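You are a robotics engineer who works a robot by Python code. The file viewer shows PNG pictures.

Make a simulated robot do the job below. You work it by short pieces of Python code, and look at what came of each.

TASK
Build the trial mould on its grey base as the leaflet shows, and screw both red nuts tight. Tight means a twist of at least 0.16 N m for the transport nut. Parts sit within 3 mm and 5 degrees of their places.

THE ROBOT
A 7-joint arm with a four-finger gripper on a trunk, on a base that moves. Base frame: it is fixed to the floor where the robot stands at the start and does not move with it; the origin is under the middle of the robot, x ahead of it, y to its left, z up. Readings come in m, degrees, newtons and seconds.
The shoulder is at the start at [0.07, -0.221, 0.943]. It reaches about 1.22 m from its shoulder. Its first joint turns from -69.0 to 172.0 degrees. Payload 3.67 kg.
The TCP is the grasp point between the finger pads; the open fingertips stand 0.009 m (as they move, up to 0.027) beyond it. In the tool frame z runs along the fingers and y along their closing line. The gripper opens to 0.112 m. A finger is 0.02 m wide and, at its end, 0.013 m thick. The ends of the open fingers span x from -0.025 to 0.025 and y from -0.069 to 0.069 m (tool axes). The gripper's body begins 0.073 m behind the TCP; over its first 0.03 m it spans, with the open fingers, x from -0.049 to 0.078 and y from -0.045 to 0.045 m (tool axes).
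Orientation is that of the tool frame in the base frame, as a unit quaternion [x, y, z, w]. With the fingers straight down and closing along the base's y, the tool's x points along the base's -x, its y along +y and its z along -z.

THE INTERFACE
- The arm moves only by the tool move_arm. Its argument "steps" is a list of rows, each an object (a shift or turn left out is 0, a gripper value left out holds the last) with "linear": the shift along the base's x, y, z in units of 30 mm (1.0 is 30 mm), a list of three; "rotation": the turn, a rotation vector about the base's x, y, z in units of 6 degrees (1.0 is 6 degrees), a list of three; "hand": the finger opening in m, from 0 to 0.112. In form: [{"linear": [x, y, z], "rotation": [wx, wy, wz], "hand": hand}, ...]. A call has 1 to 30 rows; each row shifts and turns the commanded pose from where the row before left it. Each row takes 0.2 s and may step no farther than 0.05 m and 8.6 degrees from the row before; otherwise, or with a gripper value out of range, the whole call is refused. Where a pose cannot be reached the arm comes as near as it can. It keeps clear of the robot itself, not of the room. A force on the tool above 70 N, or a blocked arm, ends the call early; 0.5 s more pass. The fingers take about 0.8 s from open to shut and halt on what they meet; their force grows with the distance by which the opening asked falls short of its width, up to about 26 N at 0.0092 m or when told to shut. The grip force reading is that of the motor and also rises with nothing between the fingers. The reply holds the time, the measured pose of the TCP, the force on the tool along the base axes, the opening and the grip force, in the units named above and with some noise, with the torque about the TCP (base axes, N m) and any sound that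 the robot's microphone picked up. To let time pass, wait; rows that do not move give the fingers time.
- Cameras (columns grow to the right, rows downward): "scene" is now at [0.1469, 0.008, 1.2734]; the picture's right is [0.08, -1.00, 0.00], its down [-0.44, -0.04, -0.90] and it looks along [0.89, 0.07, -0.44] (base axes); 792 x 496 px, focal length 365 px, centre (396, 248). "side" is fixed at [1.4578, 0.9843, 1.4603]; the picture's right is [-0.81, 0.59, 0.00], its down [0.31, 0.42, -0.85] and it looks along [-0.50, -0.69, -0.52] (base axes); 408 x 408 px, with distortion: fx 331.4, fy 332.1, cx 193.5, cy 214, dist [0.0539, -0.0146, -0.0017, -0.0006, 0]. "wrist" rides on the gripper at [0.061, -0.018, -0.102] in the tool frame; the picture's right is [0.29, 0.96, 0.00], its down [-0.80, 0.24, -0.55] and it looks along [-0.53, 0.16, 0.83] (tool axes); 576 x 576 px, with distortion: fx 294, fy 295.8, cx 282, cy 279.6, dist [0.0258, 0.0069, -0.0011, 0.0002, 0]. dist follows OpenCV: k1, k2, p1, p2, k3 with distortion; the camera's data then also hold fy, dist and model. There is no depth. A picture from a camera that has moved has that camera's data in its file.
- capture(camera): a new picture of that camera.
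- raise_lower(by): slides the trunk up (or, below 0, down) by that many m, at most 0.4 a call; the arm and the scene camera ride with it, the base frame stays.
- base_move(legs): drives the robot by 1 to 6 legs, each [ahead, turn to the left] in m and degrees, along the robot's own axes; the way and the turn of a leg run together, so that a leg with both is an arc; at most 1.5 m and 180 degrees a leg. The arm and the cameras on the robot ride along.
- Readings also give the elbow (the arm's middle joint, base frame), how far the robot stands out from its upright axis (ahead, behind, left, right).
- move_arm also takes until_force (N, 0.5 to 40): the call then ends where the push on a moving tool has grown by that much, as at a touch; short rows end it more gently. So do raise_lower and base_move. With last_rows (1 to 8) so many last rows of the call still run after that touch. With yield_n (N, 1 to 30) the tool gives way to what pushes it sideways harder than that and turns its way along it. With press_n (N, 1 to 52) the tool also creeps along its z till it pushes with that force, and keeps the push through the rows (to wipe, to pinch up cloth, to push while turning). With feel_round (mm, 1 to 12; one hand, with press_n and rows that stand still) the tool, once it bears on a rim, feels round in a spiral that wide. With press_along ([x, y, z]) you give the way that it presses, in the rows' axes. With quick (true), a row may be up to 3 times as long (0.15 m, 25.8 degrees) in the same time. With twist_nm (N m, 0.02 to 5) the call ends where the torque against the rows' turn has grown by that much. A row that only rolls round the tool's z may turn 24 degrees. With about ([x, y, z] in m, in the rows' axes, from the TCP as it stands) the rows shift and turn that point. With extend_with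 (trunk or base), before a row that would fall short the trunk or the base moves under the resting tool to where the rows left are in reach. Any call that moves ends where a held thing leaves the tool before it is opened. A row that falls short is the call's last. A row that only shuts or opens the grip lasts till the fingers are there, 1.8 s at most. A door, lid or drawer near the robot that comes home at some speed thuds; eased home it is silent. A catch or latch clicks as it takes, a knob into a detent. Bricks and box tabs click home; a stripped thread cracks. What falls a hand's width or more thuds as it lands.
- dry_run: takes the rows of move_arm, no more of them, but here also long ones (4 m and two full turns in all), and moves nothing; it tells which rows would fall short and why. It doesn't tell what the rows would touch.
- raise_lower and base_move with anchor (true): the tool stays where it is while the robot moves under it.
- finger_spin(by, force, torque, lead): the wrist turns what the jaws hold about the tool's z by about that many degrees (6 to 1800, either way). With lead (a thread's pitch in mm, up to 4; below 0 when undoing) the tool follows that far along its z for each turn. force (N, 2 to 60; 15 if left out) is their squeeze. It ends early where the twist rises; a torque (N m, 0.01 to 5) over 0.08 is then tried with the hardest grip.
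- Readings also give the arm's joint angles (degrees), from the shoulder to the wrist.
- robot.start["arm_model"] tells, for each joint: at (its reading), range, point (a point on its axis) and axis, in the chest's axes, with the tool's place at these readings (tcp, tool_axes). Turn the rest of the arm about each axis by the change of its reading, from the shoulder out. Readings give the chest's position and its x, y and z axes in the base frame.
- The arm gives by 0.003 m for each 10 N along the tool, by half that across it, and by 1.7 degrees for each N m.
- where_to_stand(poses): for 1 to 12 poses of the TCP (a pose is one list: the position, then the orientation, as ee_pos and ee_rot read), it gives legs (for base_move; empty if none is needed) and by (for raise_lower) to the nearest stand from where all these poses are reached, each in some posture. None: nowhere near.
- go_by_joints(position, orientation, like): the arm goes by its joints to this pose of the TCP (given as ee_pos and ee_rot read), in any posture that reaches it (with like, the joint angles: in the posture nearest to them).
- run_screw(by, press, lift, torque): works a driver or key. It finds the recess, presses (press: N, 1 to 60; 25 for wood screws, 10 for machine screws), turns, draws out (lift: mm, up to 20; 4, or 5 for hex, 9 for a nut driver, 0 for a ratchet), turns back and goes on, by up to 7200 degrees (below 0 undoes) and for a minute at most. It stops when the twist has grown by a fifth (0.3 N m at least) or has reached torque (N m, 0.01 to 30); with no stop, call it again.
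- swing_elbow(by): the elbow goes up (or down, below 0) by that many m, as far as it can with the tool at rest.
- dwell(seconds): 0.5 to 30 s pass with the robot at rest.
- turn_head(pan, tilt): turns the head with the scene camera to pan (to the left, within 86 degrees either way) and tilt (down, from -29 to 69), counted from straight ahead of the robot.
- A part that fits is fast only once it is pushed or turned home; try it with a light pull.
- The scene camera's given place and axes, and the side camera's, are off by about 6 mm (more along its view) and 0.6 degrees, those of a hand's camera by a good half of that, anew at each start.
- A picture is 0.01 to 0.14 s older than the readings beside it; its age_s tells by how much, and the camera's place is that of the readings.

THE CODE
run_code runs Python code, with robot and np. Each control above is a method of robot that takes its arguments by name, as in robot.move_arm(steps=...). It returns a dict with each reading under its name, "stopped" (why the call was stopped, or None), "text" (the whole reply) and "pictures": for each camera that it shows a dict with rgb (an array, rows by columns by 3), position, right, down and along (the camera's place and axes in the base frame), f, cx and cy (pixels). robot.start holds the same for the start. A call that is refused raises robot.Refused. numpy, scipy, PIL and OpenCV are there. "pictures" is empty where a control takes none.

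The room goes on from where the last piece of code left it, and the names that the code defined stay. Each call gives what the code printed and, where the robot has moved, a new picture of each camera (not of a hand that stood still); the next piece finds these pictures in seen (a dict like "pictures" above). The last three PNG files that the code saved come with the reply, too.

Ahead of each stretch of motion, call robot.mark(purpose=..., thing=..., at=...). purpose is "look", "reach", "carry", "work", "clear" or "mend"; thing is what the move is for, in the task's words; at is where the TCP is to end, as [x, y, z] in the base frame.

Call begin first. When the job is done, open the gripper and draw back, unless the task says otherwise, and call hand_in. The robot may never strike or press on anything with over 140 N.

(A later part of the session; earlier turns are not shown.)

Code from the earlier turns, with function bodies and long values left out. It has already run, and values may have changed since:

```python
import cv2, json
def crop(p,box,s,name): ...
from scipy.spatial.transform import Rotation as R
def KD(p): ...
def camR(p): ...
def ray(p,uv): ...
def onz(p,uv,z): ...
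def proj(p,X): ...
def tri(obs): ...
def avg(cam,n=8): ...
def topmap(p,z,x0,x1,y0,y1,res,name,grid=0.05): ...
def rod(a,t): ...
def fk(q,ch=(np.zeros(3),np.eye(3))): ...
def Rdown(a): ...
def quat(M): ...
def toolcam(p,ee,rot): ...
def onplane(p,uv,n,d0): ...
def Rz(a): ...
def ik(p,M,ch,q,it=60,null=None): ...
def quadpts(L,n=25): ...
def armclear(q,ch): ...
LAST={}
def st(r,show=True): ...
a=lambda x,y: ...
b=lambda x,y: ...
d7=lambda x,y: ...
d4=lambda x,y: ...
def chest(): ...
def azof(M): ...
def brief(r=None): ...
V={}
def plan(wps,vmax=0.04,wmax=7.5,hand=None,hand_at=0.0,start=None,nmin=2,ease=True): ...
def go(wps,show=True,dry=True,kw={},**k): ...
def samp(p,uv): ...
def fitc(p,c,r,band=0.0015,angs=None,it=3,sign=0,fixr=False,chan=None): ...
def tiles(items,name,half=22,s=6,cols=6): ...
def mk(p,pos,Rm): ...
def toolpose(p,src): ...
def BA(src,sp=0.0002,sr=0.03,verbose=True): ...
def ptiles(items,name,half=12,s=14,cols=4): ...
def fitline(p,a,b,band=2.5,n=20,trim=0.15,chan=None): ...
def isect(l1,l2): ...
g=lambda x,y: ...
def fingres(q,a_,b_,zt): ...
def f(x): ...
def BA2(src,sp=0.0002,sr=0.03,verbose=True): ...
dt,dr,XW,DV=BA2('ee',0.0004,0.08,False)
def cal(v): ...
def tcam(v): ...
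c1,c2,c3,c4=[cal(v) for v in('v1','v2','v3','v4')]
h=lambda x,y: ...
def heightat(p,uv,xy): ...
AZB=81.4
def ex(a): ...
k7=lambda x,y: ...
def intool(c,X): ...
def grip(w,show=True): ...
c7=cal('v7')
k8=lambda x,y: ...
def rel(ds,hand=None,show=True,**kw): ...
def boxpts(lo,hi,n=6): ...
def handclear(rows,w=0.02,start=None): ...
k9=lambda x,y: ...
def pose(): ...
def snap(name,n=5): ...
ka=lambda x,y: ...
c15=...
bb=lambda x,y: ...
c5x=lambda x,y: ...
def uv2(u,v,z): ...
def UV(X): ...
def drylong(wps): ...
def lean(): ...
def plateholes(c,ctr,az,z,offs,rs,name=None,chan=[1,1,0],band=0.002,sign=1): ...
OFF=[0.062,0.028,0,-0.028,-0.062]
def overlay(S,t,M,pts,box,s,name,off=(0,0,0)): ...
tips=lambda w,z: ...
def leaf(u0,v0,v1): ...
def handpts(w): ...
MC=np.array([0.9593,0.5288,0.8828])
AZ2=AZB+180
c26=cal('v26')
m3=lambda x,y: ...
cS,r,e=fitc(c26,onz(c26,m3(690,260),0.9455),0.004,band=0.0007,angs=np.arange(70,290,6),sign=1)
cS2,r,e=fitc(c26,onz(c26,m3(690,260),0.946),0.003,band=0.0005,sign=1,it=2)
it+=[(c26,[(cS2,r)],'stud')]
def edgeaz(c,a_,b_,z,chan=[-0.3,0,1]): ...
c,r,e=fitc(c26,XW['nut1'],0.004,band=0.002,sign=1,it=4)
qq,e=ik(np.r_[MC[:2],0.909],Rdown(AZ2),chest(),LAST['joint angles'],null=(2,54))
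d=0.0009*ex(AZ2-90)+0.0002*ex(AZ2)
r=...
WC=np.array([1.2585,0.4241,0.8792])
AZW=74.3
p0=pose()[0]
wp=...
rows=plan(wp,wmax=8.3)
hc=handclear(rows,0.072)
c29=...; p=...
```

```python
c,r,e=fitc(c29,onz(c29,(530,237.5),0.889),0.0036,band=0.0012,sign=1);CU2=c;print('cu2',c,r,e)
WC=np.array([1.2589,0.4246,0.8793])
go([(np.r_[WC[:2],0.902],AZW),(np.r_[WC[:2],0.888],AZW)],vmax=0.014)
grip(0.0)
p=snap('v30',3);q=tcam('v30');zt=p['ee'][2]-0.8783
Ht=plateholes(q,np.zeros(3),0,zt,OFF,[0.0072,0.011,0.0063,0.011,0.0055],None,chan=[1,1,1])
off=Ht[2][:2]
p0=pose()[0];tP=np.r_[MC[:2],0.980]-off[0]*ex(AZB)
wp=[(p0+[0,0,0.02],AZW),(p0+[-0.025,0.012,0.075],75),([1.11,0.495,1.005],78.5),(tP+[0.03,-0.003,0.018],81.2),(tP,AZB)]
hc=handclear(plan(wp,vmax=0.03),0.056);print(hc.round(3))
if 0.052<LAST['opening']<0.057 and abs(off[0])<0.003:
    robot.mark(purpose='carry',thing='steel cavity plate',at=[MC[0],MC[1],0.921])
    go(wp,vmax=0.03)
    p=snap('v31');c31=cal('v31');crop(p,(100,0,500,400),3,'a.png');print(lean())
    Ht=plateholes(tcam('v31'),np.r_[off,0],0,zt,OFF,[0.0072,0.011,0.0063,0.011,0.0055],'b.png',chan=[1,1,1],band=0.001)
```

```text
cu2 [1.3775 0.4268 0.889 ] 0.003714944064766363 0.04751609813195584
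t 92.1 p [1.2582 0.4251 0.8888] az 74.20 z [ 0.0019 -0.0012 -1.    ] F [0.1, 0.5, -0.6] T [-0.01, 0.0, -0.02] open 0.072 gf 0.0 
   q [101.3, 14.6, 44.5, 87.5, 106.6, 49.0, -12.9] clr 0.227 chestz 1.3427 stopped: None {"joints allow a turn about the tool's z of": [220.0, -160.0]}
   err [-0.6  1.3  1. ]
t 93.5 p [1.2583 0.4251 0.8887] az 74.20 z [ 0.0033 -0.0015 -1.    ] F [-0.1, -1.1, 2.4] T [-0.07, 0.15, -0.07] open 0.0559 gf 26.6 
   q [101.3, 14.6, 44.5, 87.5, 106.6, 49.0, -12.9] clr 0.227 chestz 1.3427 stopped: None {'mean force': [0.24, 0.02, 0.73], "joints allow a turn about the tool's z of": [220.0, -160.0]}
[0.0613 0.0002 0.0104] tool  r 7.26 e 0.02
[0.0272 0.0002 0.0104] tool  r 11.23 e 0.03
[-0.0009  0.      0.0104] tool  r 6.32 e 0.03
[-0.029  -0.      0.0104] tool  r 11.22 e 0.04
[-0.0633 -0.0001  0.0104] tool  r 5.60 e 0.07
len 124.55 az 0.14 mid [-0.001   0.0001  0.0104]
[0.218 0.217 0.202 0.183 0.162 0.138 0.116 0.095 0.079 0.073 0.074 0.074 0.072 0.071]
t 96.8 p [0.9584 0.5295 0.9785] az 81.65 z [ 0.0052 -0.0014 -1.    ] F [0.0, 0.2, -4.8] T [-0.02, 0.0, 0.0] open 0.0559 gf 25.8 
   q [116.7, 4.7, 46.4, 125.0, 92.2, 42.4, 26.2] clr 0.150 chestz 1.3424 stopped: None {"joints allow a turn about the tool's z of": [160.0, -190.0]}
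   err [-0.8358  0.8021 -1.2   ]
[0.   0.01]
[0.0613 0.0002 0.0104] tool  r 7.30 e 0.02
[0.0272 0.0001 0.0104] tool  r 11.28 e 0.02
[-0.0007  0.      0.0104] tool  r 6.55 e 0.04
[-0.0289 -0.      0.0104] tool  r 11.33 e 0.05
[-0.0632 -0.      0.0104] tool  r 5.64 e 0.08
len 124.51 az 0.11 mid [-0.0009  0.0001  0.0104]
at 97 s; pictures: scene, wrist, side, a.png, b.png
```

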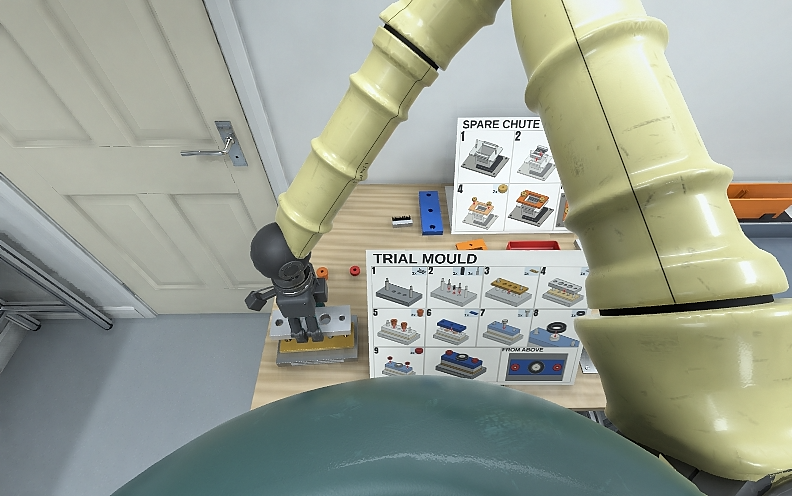

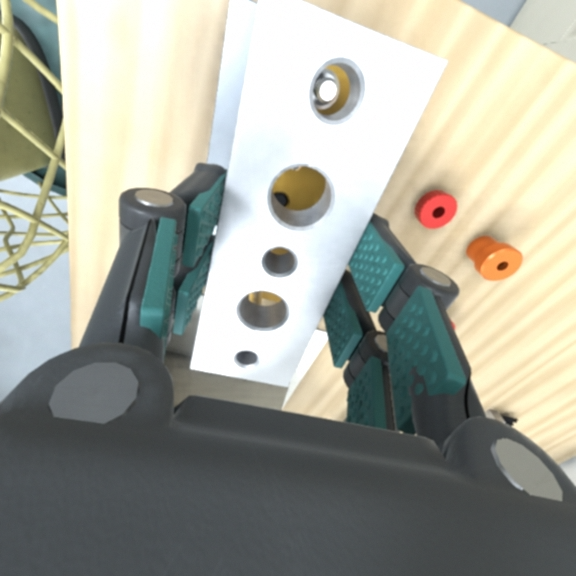

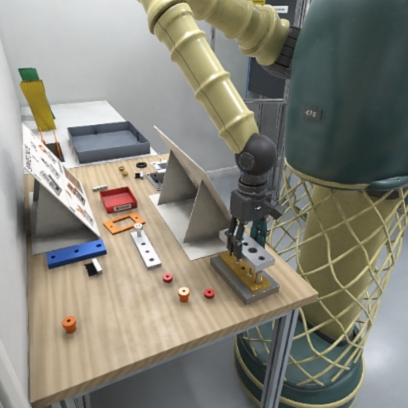

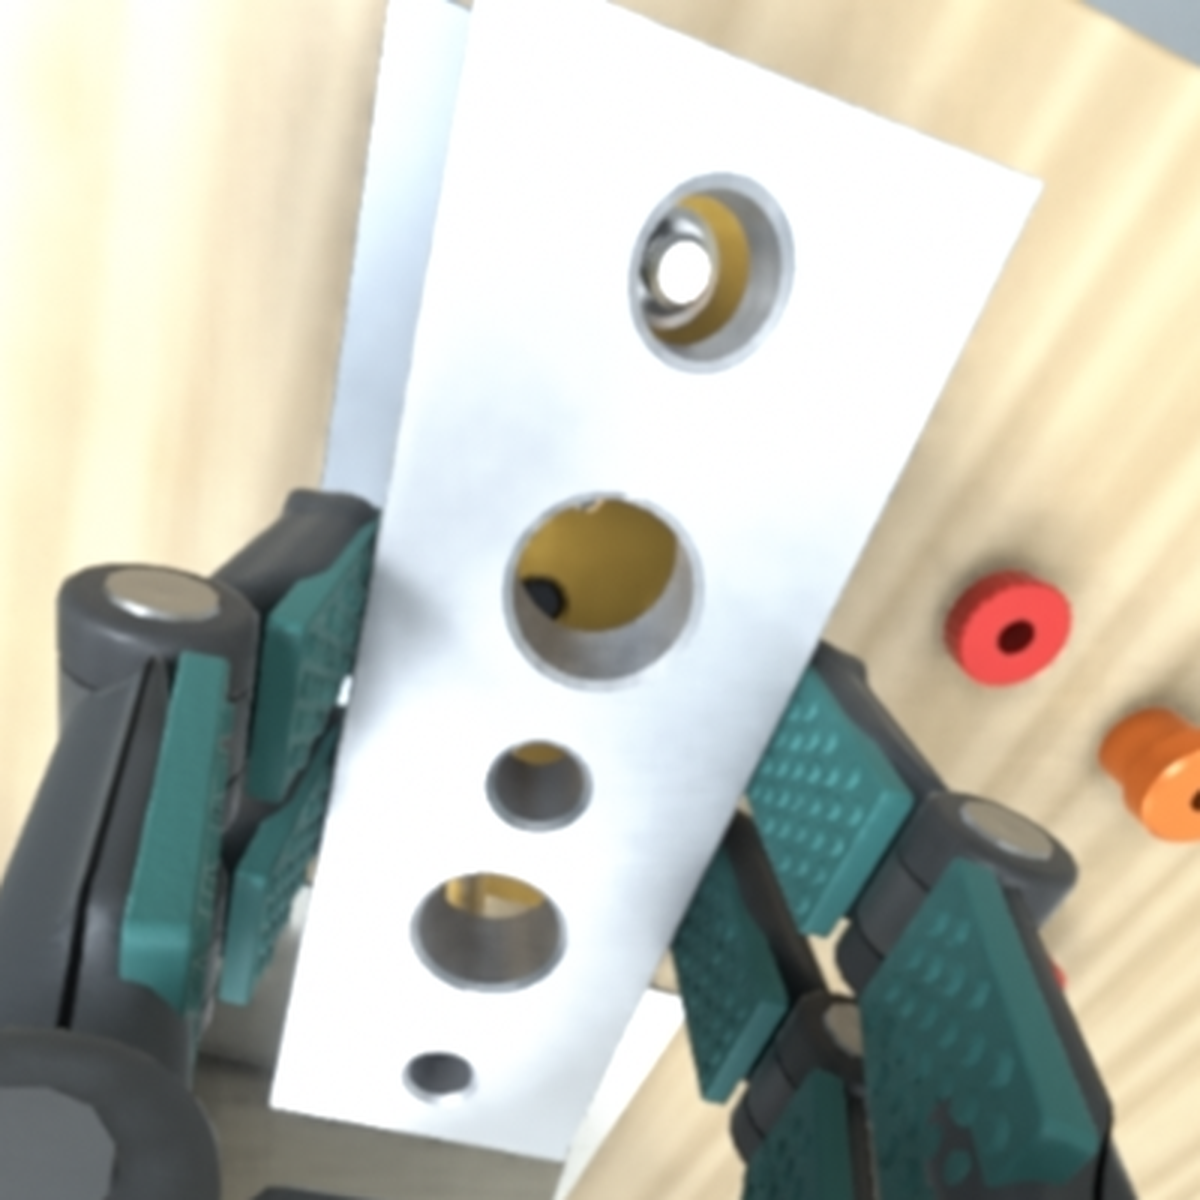

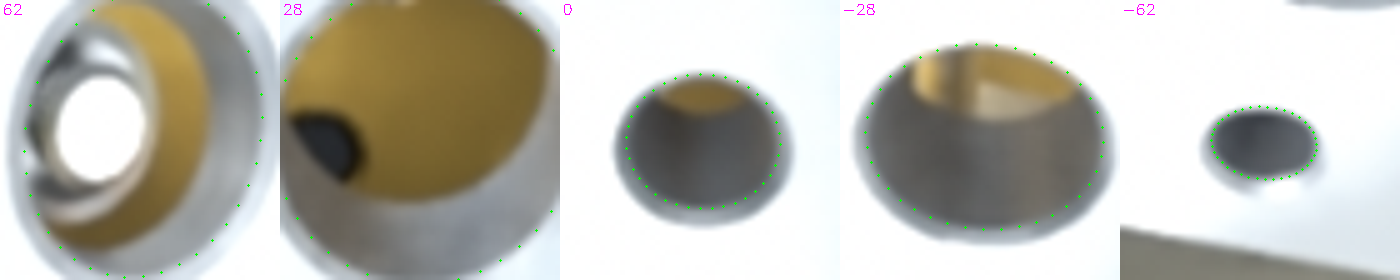

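```python
cS,r,e=fitc(c31,onz(c31,m3(683,272),0.946),0.0032,band=0.0006,sign=-1);print(cS,r,e,intool(c31,cS))
az_,x0=edgeaz(c31,m3(387,3),m3(322,480),0.8828);print(az_,(x0-MC[:2])@ex(AZB-90)[:2])
hole=c31['t']+c31['M']@np.array([0.0613,0.0001,0.029]);yaw=az_-(azof(c31['M'])-0.11)
print('near hole err',(cS-hole)*1e3,'yaw',yaw)
d=cS-0.062*ex(az_)-(c31['t']+c31['M']@np.array([-0.0007,0.0,0.029]));d[2]=0;print(d*1e3)
if np.linalg.norm(d)<0.003 and abs(yaw)<0.6:
    ds=[d+[0,0,-0.002]]+[[0,0,-0.005]]*3+[[0,0,-0.003]]*4+[[0,0,-0.005]]*4+[[0,0,-0.003]]*1+[[0,0,-0.002]]*4
    rows=[{'linear':[float(v)/0.03 for v in x]} for x in ds];rows[0]['rotation']=[0,0,float(yaw)/6]
    st(robot.move_arm(steps=rows,until_force=6),False);brief()
    p=snap('v32',3);crop(p,(100,0,500,400),3,'a.png')
```

```text
[0.9677 0.5901 0.946 ] 0.003182531571285967 0.02253849008669346 [0.0613 0.0003 0.0325]
81.78072 -0.05070394839263661
near hole err [ 0.1847  0.0106 -3.4524] yaw 0.24004142038954512
[ 0.4229 -0.0242  0.    ]
t 100.7 p [0.9598 0.5291 0.9227] az 81.37 z [ 0.0043  0.0015 -1.    ] F [-2.0, 0.5, -4.4] T [0.03, 0.02, -0.05] open 0.0559 gf 25.6 
   q [111.9, 2.4, 43.1, 122.5, 85.7, 40.3, 30.5] clr 0.114 chestz 1.3423 stopped: stopped in row 17: the force on the tool changed by as much as was asked; the commanded pose now lies on the row's line, as far along as the tool got {"joints allow a turn about the tool's z of": [140.0, -200.0], 'stopped in row 17': "the force on the tool changed by as much as was asked; the commanded pose now lies on the row's line, as far along as the tool got"}
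at 101 s; pictures: scene, wrist, side, a.png
```

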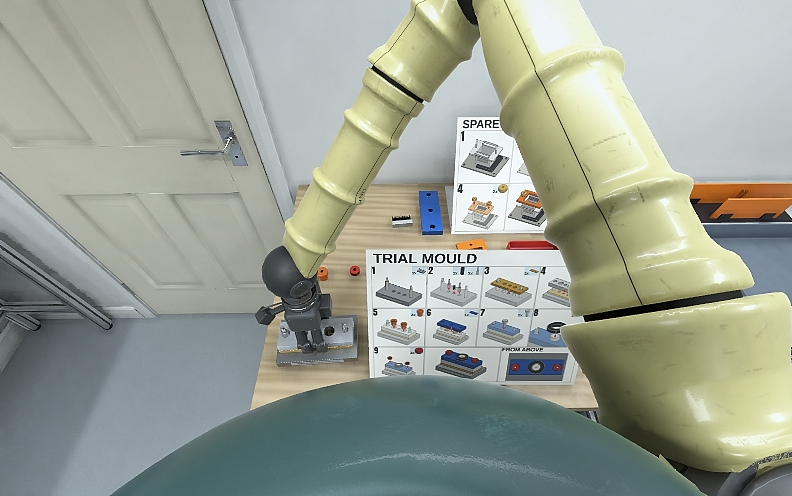

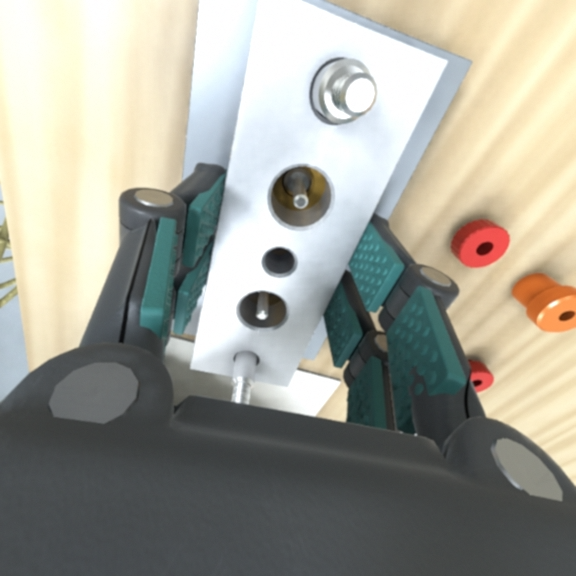

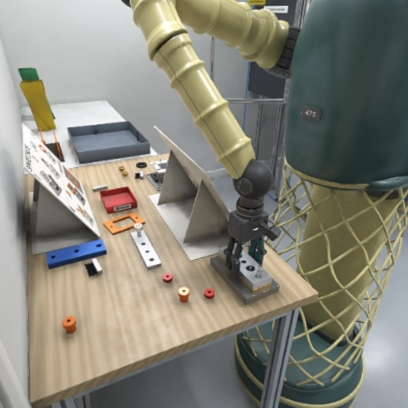

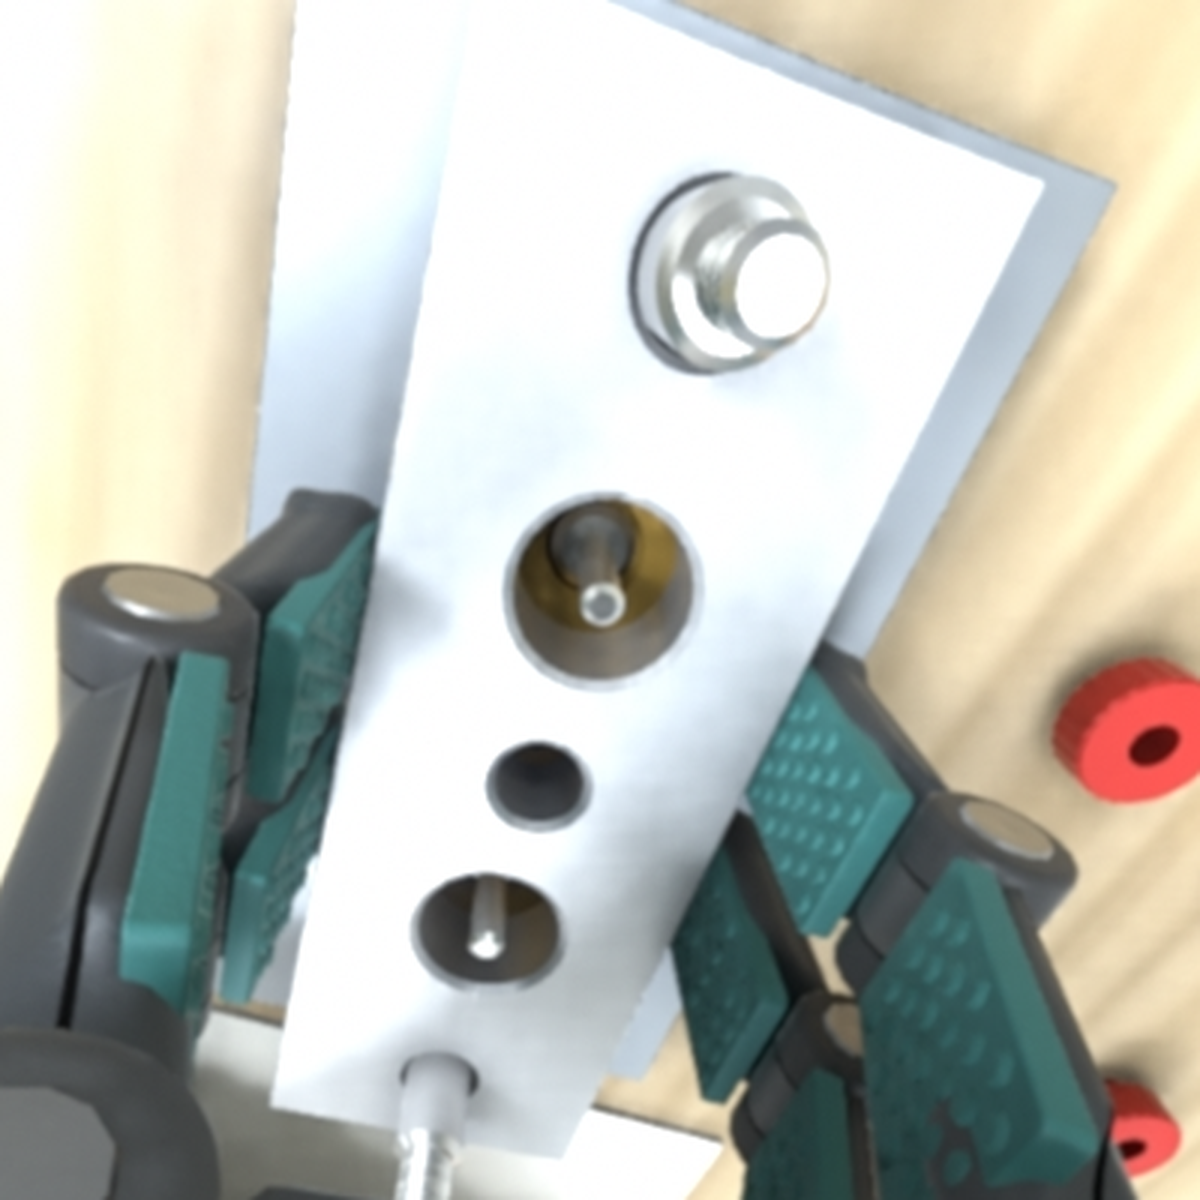

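```python
CU1=np.array([1.1286,0.5015,0.8892])
p0=pose()[0]
robot.mark(purpose='clear',thing='steel cavity plate',at=list(p0+[0,0,0.04]))
grip(0.068,False);snap('v33',3)
robot.mark(purpose='reach',thing='first copper insert',at=[CU1[0],CU1[1],0.908])
wp=[(p0+[0,0,0.026],AZB),(p0+[0.025,-0.004,0.052],AZB),([1.075,0.51,0.972],AZB),(CU1+[-0.006,0.001,0.058],AZB),(CU1+[0,0,0.038],AZB)]
go(wp,vmax=0.032,hand=0.042,hand_at=0.5)
p=snap('v34');c34=cal('v34')
c,r,e=fitc(c34,CU1,0.0037,band=0.0015,sign=1,it=4);print(c,r,e,intool(c34,c))
c_,r_,e=fitc(c34,c,0.0135,band=0.0015,angs=np.arange(180,345,5),sign=1,chan=[0,0.3,1],it=4);print(c_,r_,e,intool(c34,c_))
tiles([(c34,[(c,r),(c_,r_),(c_-[0,0,0.01],r_),(c_-[0,0,0.03],0.011)],'cu1')],'a.png',half=60,s=7)
```

```text
t 103.6 p [1.1275 0.5024 0.9279] az 81.30 z [-0.0049  0.0033 -1.    ] F [0.0, 0.7, 0.1] T [0.0, 0.0, -0.02] open 0.0418 gf 0.0 
   q [108.1, 9.9, 44.6, 104.5, 101.3, 45.8, 0.3] clr 0.153 chestz 1.3424 stopped: None {"joints allow a turn about the tool's z of": [210.0, -170.0]}
   err [-0.8  0.4  1. ]
[1.1278 0.5018 0.8892] 0.003669883549690218 0.024590534297909576 [-0.0006  0.0006  0.0387]
[1.1277 0.5019 0.8892] 0.013706806145201547 0.025457647485935958 [-0.0005  0.0004  0.0387]
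at 104 s; pictures: scene, wrist, side, a.png
```

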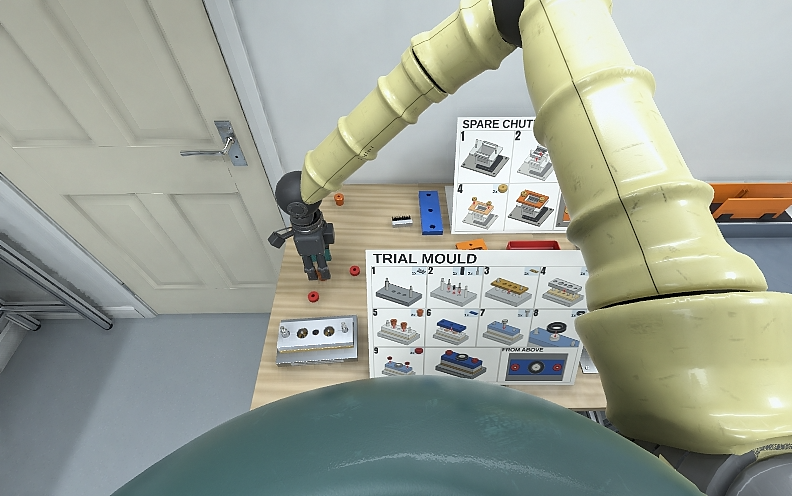

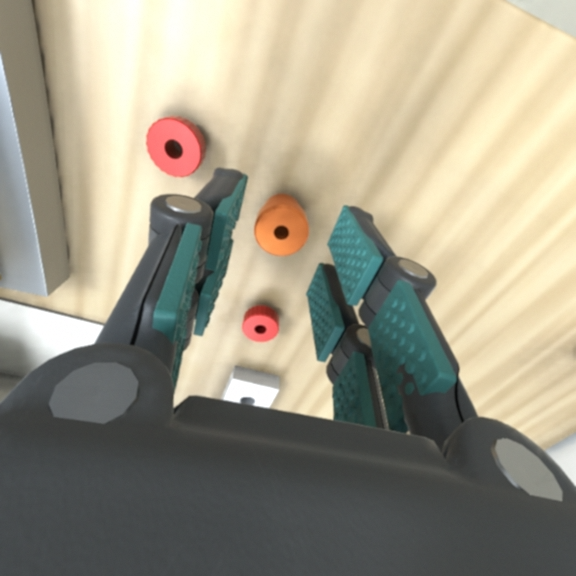

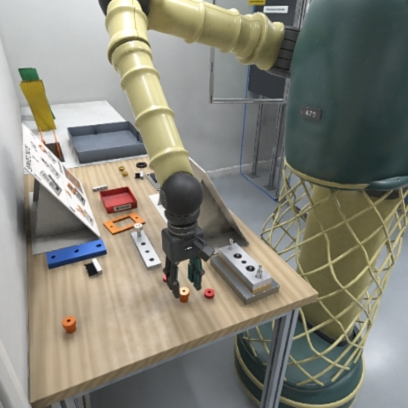

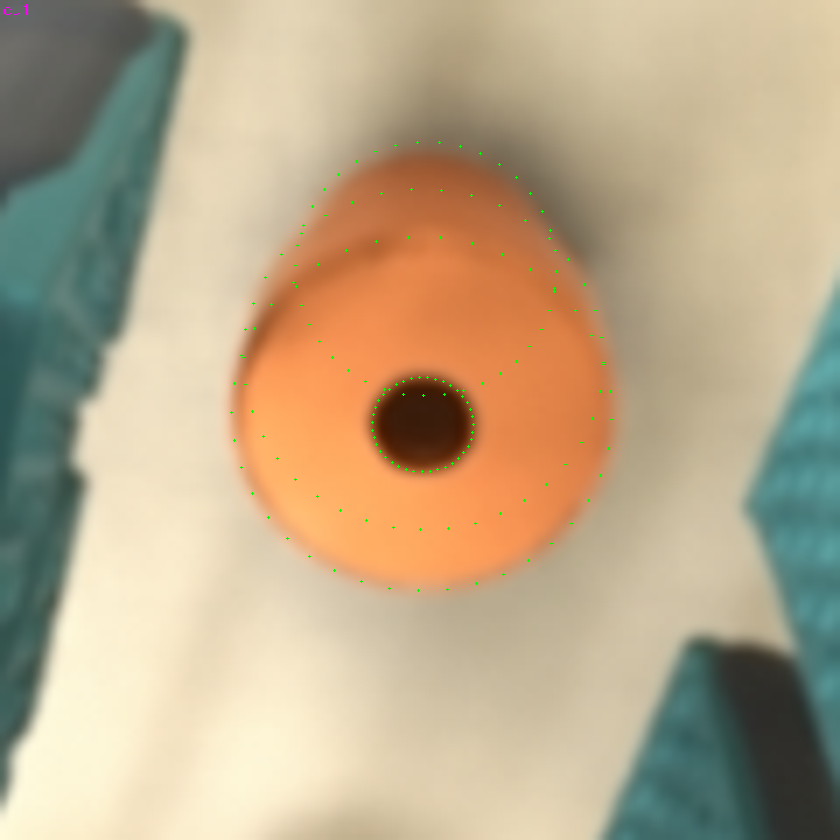

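```python
def toward(X,n=3):
    d=np.array(X)-pose()[0]
    return [np.r_[d[:2],d[2]*0.4],[0,0,d[2]*0.4],[0,0,d[2]*0.2]]
rel(toward(np.r_[(c[:2]+c_[:2])/2,0.9077]))
grip(0.0)
p=snap('v35',3);q=tcam('v35');zt=p['ee'][2]-0.8892
ci,r,e=fitc(q,[0,0,zt],0.0037,band=0.0015,sign=1,it=4);print(ci,r,e)
HR=MC-0.028*ex(AZB);HL=MC+0.028*ex(AZB)
p0=pose()[0];tP=np.r_[HR[:2],0.970]-ci[0]*ex(AZB)
wp=[(p0+[0,0,0.02],AZB),(p0+[-0.03,0,0.066],AZB),(tP+[0.04,0,0.018],AZB),(tP,AZB)]
hc=handclear(plan(wp,vmax=0.03),0.03);print(hc.round(3))
if 0.022<LAST['opening']<0.03:
    robot.mark(purpose='carry',thing='first copper insert',at=[HR[0],HR[1],0.941])
    go(wp,vmax=0.03)
    p=snap('v36');c36=cal('v36');crop(p,(160,40,420,340),4,'a.png')
    ci2,r,e=fitc(tcam('v36'),ci,0.0037,band=0.001,sign=1);print(ci2,r,e)
    H=plateholes(c36,MC,AZB,0.9115,[0.028,0],[0.0112,0.0063],'b.png',chan=[1,1,1],band=0.0015)
```

```text
t 104.5 p [1.1284 0.5009 0.907 ] az 81.21 z [-0.004   0.0045 -1.    ] F [-0.6, 0.5, 0.2] T [-0.03, 0.03, 0.01] open 0.0418 gf 0.0 
   q [106.5, 9.4, 43.7, 103.5, 100.0, 44.7, 0.9] clr 0.145 chestz 1.3424 stopped: None {"joints allow a turn about the tool's z of": [210.0, -170.0]}
t 105.3 p [1.1289 0.5023 0.9073] az 81.29 z [-0.0041  0.0036 -1.    ] F [-0.6, 0.2, 1.7] T [-0.03, 0.0, -0.03] open 0.0255 gf 26.5 
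   q [106.5, 9.3, 43.8, 103.4, 100.0, 44.8, 0.8] clr 0.146 chestz 1.3424 stopped: None {'mean force': [0.02, 0.03, 0.68], "joints allow a turn about the tool's z of": [210.0, -170.0]}
[ 0.0004 -0.0001  0.0181] 0.003701432508967049 0.020728557022037675
[0.115 0.113 0.098 0.079 0.061 0.052 0.047 0.043 0.042]
t 107.6 p [0.9538 0.5001 0.9696] az 81.29 z [ 0.0014 -0.0072 -1.    ] F [0.2, -0.2, -1.3] T [-0.01, 0.04, 0.03] open 0.0255 gf 26.2 
   q [116.8, 6.5, 44.0, 127.1, 89.3, 41.5, 27.4] clr 0.126 chestz 1.3426 stopped: None {"joints allow a turn about the tool's z of": [140.0, -200.0]}
   err [-1.4567  0.0572 -0.7   ]
[ 0.0004 -0.0001  0.0181] 0.003705540674713786 0.02593413751425583
[0.9626 0.5556 0.9115] tool [0.0566 0.0002 0.0577] r 11.74 e 0.14
[0.9591 0.5277 0.9115] tool [0.0285 0.0009 0.0579] r 6.24 e 0.03
len 28.08 az 82.72 mid [0.9609 0.5417 0.9115]
at 108 s; pictures: scene, wrist, side, a.png, b.png
```

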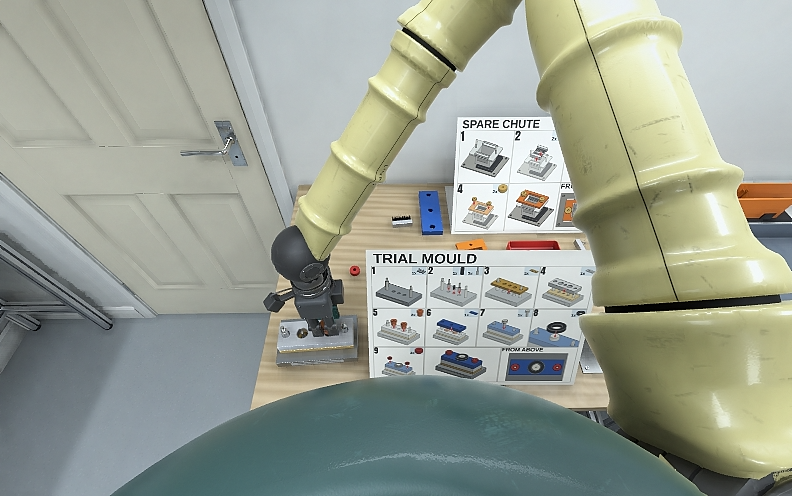

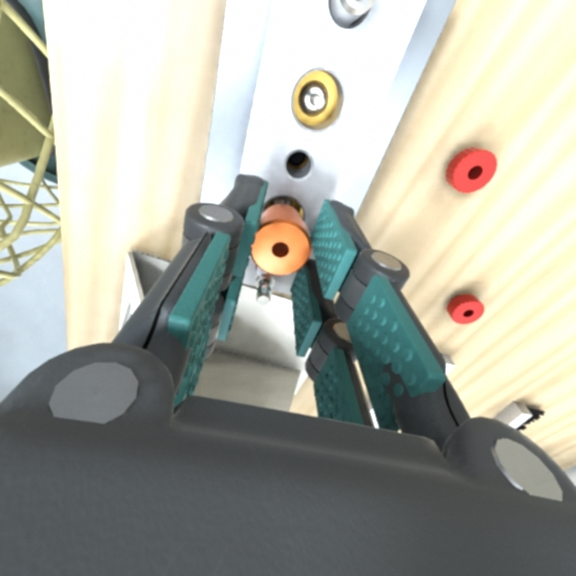

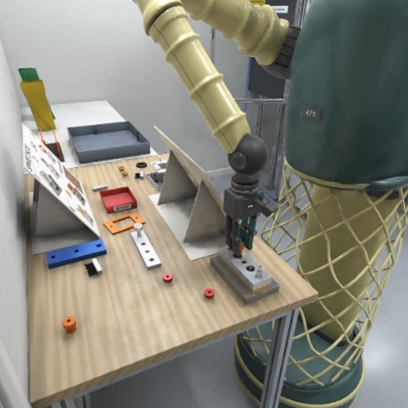

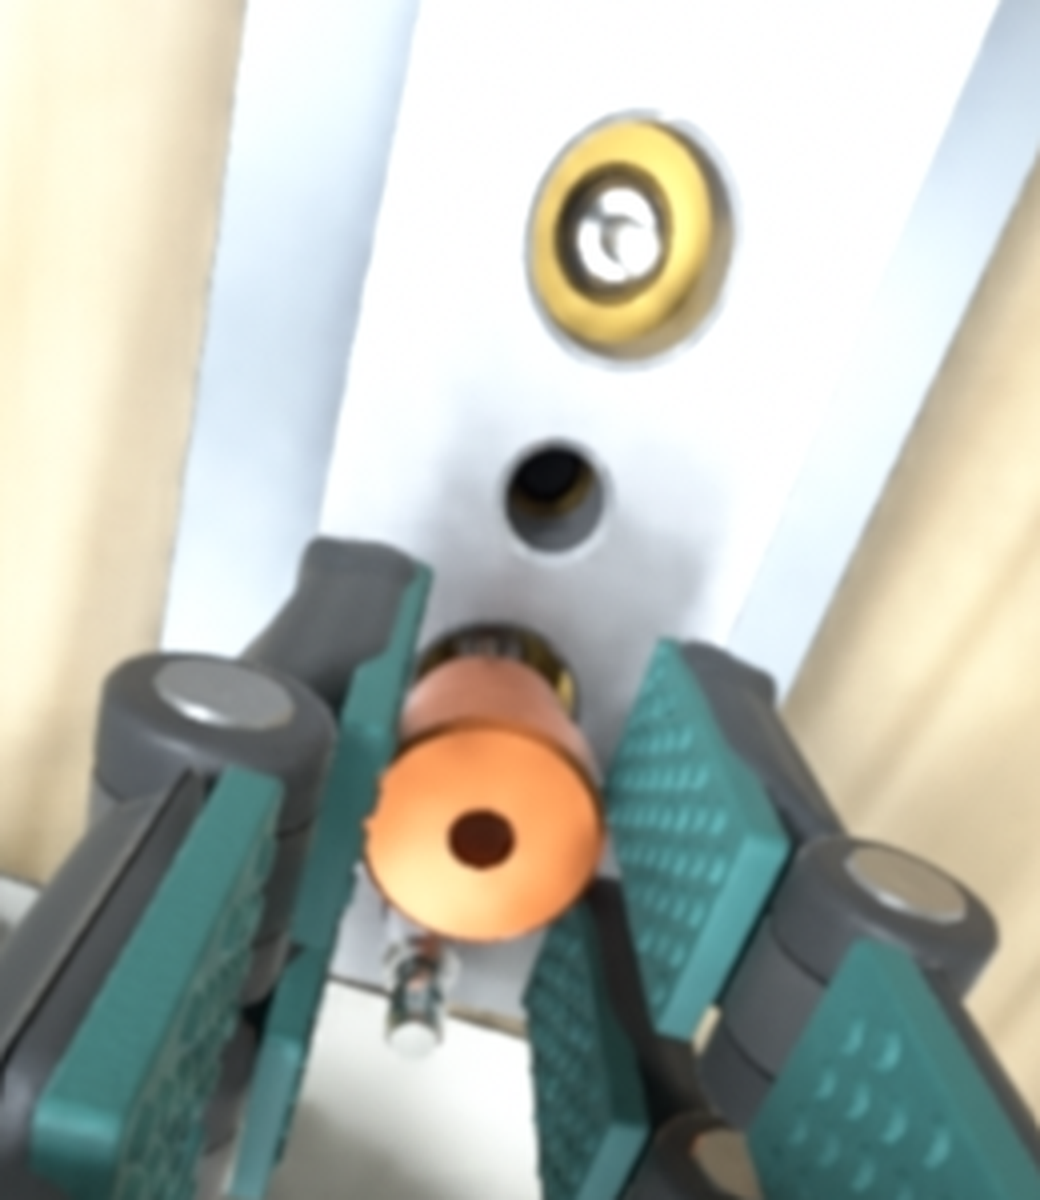

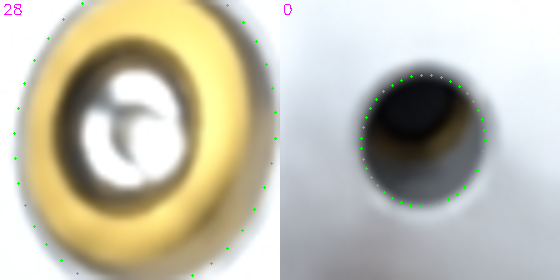

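```python
d=H[1]-0.028*ex(AZB)-(c36['t']+c36['M']@np.array([0.0004,-0.0001,0.047]));d[2]=0;print(d*1e3)
r=rel([d+[0,0,-0.003]]+[[0,0,-0.004]]*5+[[0,0,-0.002]]*5,until_force=6)
p=snap('v37',3);crop(p,(160,40,420,340),4,'a.png')
```

```text
[ 1.0307 -0.1141  0.    ]
t 109.0 p [0.9565 0.5008 0.959 ] az 81.28 z [ 0.0017 -0.0063 -1.    ] F [-0.7, -1.1, -0.7] T [0.0, 0.0, 0.01] open 0.0255 gf 25.5 
   q [115.8, 6.1, 43.4, 126.5, 88.0, 41.1, 28.1] clr 0.118 chestz 1.3425 stopped: stopped in row 5: the force on the tool changed by as much as was asked; the commanded pose now lies on the row's line, as far along as the tool got {"joints allow a turn about the tool's z of": [140.0, -200.0], 'stopped in row 5': "the force on the tool changed by as much as was asked; the commanded pose now lies on the row's line, as far along as the tool got"}
at 109 s; pictures: scene, wrist, side, a.png
```

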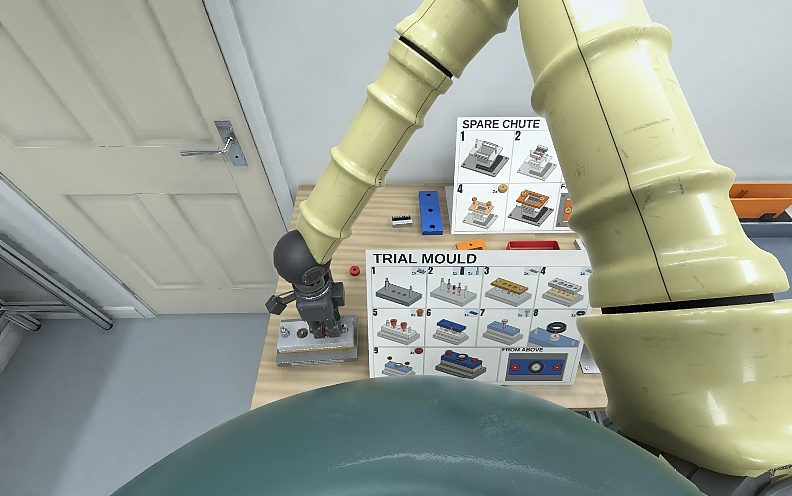

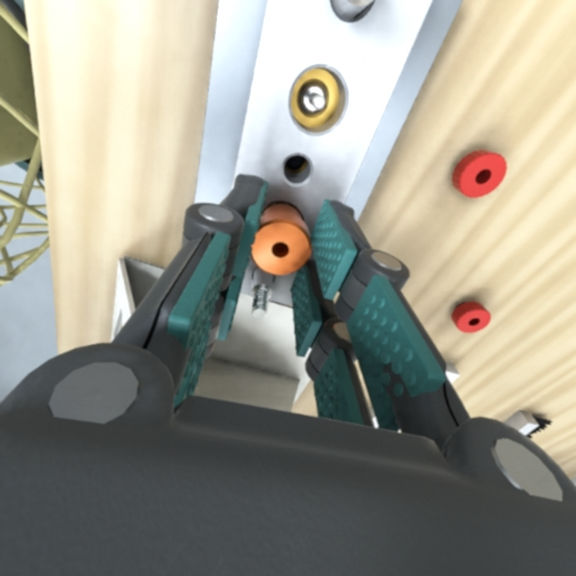

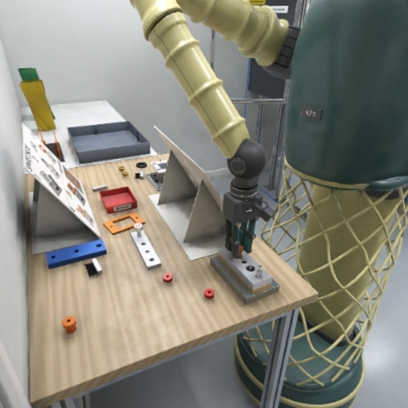

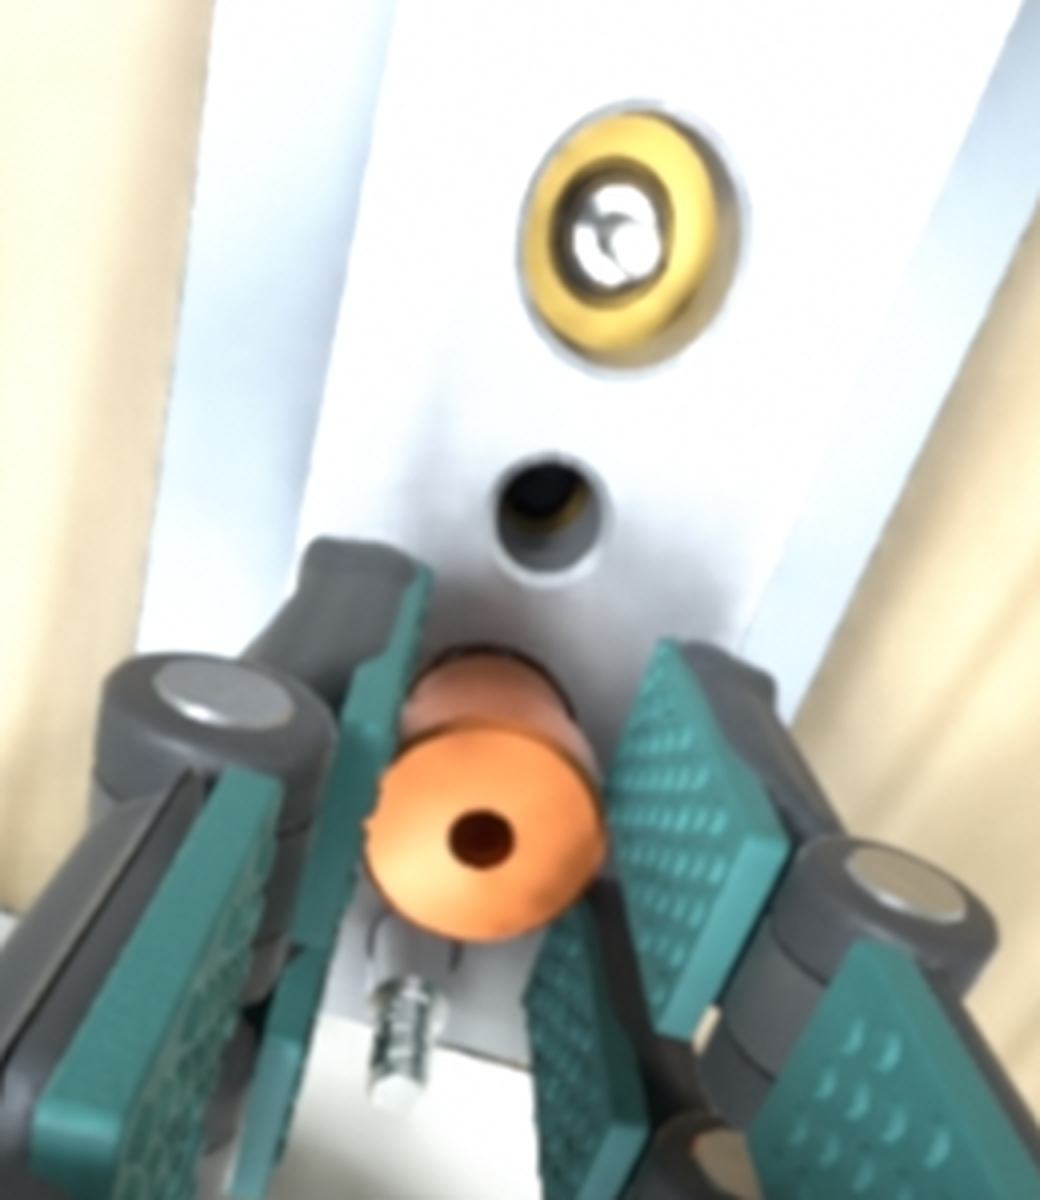

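```python
p=snap('v37',6);c37=cal('v37')
ci2,r,e=fitc(tcam('v37'),ci,0.0037,band=0.001,sign=1);print(ci2,r,e)
cL,r,e=fitc(c37,np.r_[HL[:2],0.9128],0.0123,band=0.0009,sign=1,chan=[1,0,0],it=4);print(cL,r,e,intool(c37,cL));it=[(c37,[(cL,r)],'L')]
cL2,r,e=fitc(c37,np.r_[cL[:2],0.9117],0.0112,band=0.0007,sign=1,chan=[-0.5,0,1],it=2);print(cL2,r,e,intool(c37,cL2));it+=[(c37,[(cL2,r)],'L')]
cM,r,e=fitc(c37,np.r_[MC[:2],0.9117],0.0063,band=0.0012,sign=1,it=4);print(cM,r,e,intool(c37,cM));it+=[(c37,[(cM,r)],'M')]
q=tcam('v37')
cb,r,e=fitc(q,[0.0004,0,0.0465],0.011,band=0.001,sign=-1,chan=[1,0,-0.5],angs=np.arange(-65,45,4),fixr=True);print('bottom',cb,r,e);it+=[(q,[(cb,r)],'b')]
tiles(it,'a.png',half=40,s=4)
```

```text
[ 0.0004 -0.0001  0.0181] 0.0036901032575393402 0.029369510558960376
[0.964  0.5568 0.9128] 0.011709862803393485 0.14445720983956906 [ 0.0568 -0.0012  0.0458]
[0.9647 0.5567 0.9117] 0.011276682102731616 0.03356322022727206 [ 0.0568 -0.0004  0.0469]
[0.9605 0.5289 0.9117] 0.006251514801100812 0.02237986719697034 [ 0.0286 -0.0004  0.0471]
bottom [ 0.0004 -0.      0.0465] 0.011 0.04094304210909974
at 109 s; pictures: a.png
```

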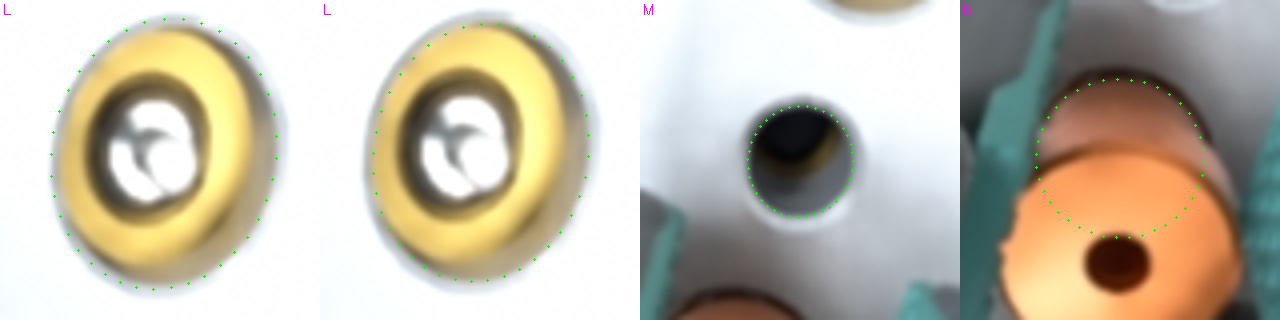

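```python
d=-0.0004*ex(AZB-90)+0.0001*ex(AZB)
r=rel([d+[0,0,-0.001]]+[[0,0,-0.002]]*2+[[0,0,-0.003]]*3+[[0,0,-0.002]]*5,until_force=10)
p=snap('v38',3);crop(p,(160,40,420,340),4,'a.png')
```

```text
t 111.8 p [0.9559 0.5003 0.9414] az 81.33 z [ 0.0022 -0.0062 -1.    ] F [0.4, 0.2, -0.1] T [0.0, -0.01, 0.01] open 0.0255 gf 25.3 
   q [114.2, 5.4, 42.4, 125.8, 85.8, 40.6, 29.6] clr 0.108 chestz 1.3423 stopped: stopped in row 11: the force on the tool changed by as much as was asked; the commanded pose now lies on the row's line, as far along as the tool got {"joints allow a turn about the tool's z of": [140.0, -200.0], 'stopped in row 11': "the force on the tool changed by as much as was asked; the commanded pose now lies on the row's line, as far along as the tool got"}
at 112 s; pictures: scene, wrist, side, a.png
```

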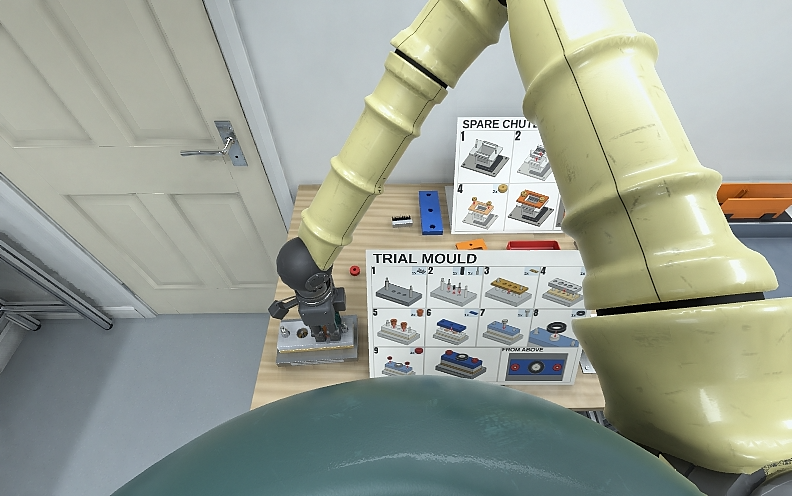

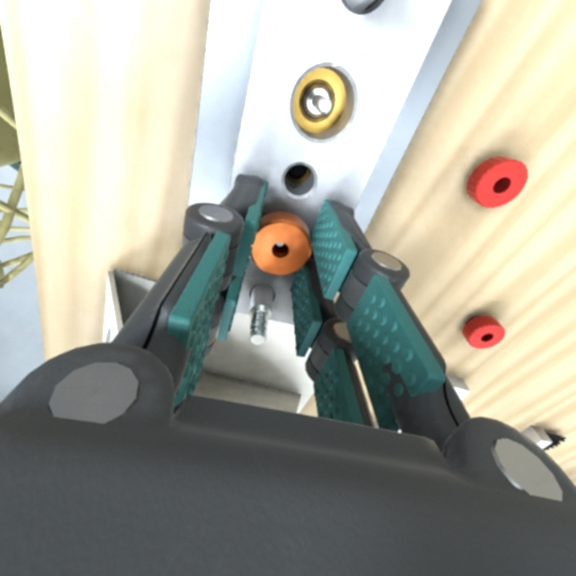

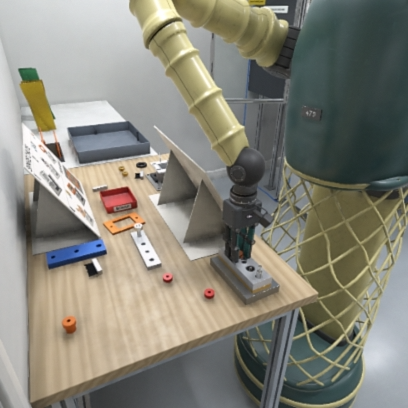

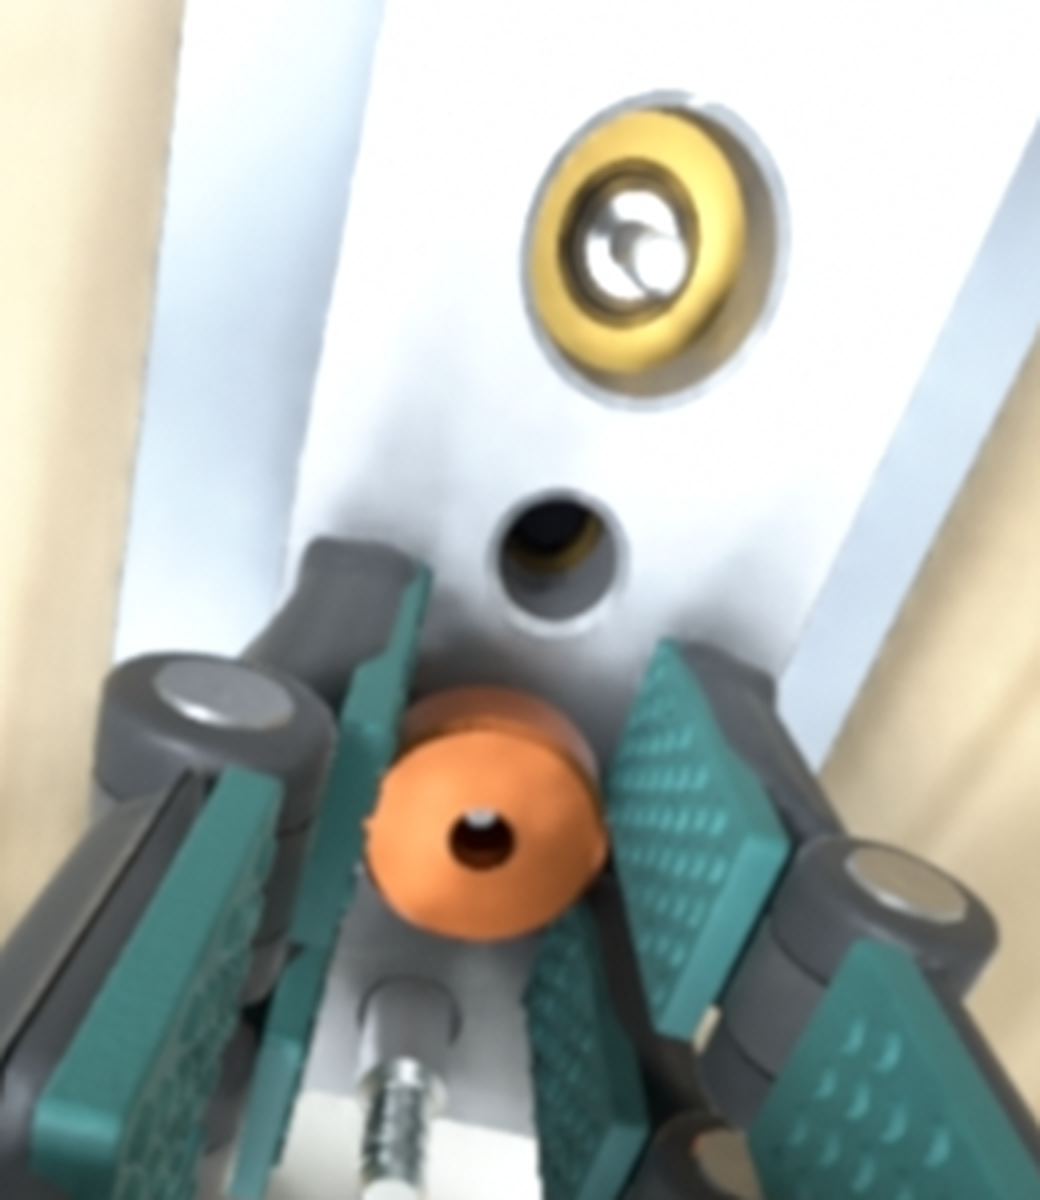

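```python
CU2=np.array([1.3772,0.4266,0.8892])
p0=pose()[0]
robot.mark(purpose='clear',thing='first copper insert',at=list(p0+[0,0,0.03]))
grip(0.042,False);snap('v39',3)
robot.mark(purpose='reach',thing='second copper insert',at=[CU2[0],CU2[1],0.908])
wp=[(p0+[0,0,0.018],AZB),(p0+[0.03,0,0.042],AZB),([1.17,0.47,0.985],AZB),(CU2+[-0.02,0.003,0.062],AZB),(CU2+[0,0,0.038],AZB)]
go(wp,vmax=0.04);print(lean())
p=snap('v40');c40=cal('v40')
c,r,e=fitc(c40,CU2,0.0037,band=0.002,sign=1,it=4);print(c,r,e,intool(c40,c))
c_,r_,e=fitc(c40,c,0.0137,band=0.0015,angs=np.arange(180,345,5),sign=1,chan=[0,0.3,1],it=4);print(c_,r_,e,intool(c40,c_))
tiles([(c40,[(c,r),(c_,r_)],'cu2')],'a.png',half=50,s=5)
```

```text
t 115.5 p [1.3763 0.4253 0.9268] az 81.26 z [ 0.0004  0.0025 -1.    ] F [-0.5, -0.2, -0.6] T [-0.02, -0.04, 0.01] open 0.0416 gf 0.1 
   q [97.4, 11.3, 50.0, 67.2, 114.7, 58.5, -35.9] clr 0.250 chestz 1.3422 stopped: None {"joints allow a turn about the tool's z of": [230.0, -140.0]}
   err [-1.6 -1.1 -0.2]
[ 0.02 -0.01]
[1.3779 0.4271 0.8892] 0.0036704376114637706 0.01701370986806361 [0.002  0.0013 0.0376]
[1.3778 0.4275 0.8892] 0.013640347125451346 0.06475919542952777 [0.0023 0.0012 0.0376]
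at 115 s; pictures: scene, wrist, side, a.png
```

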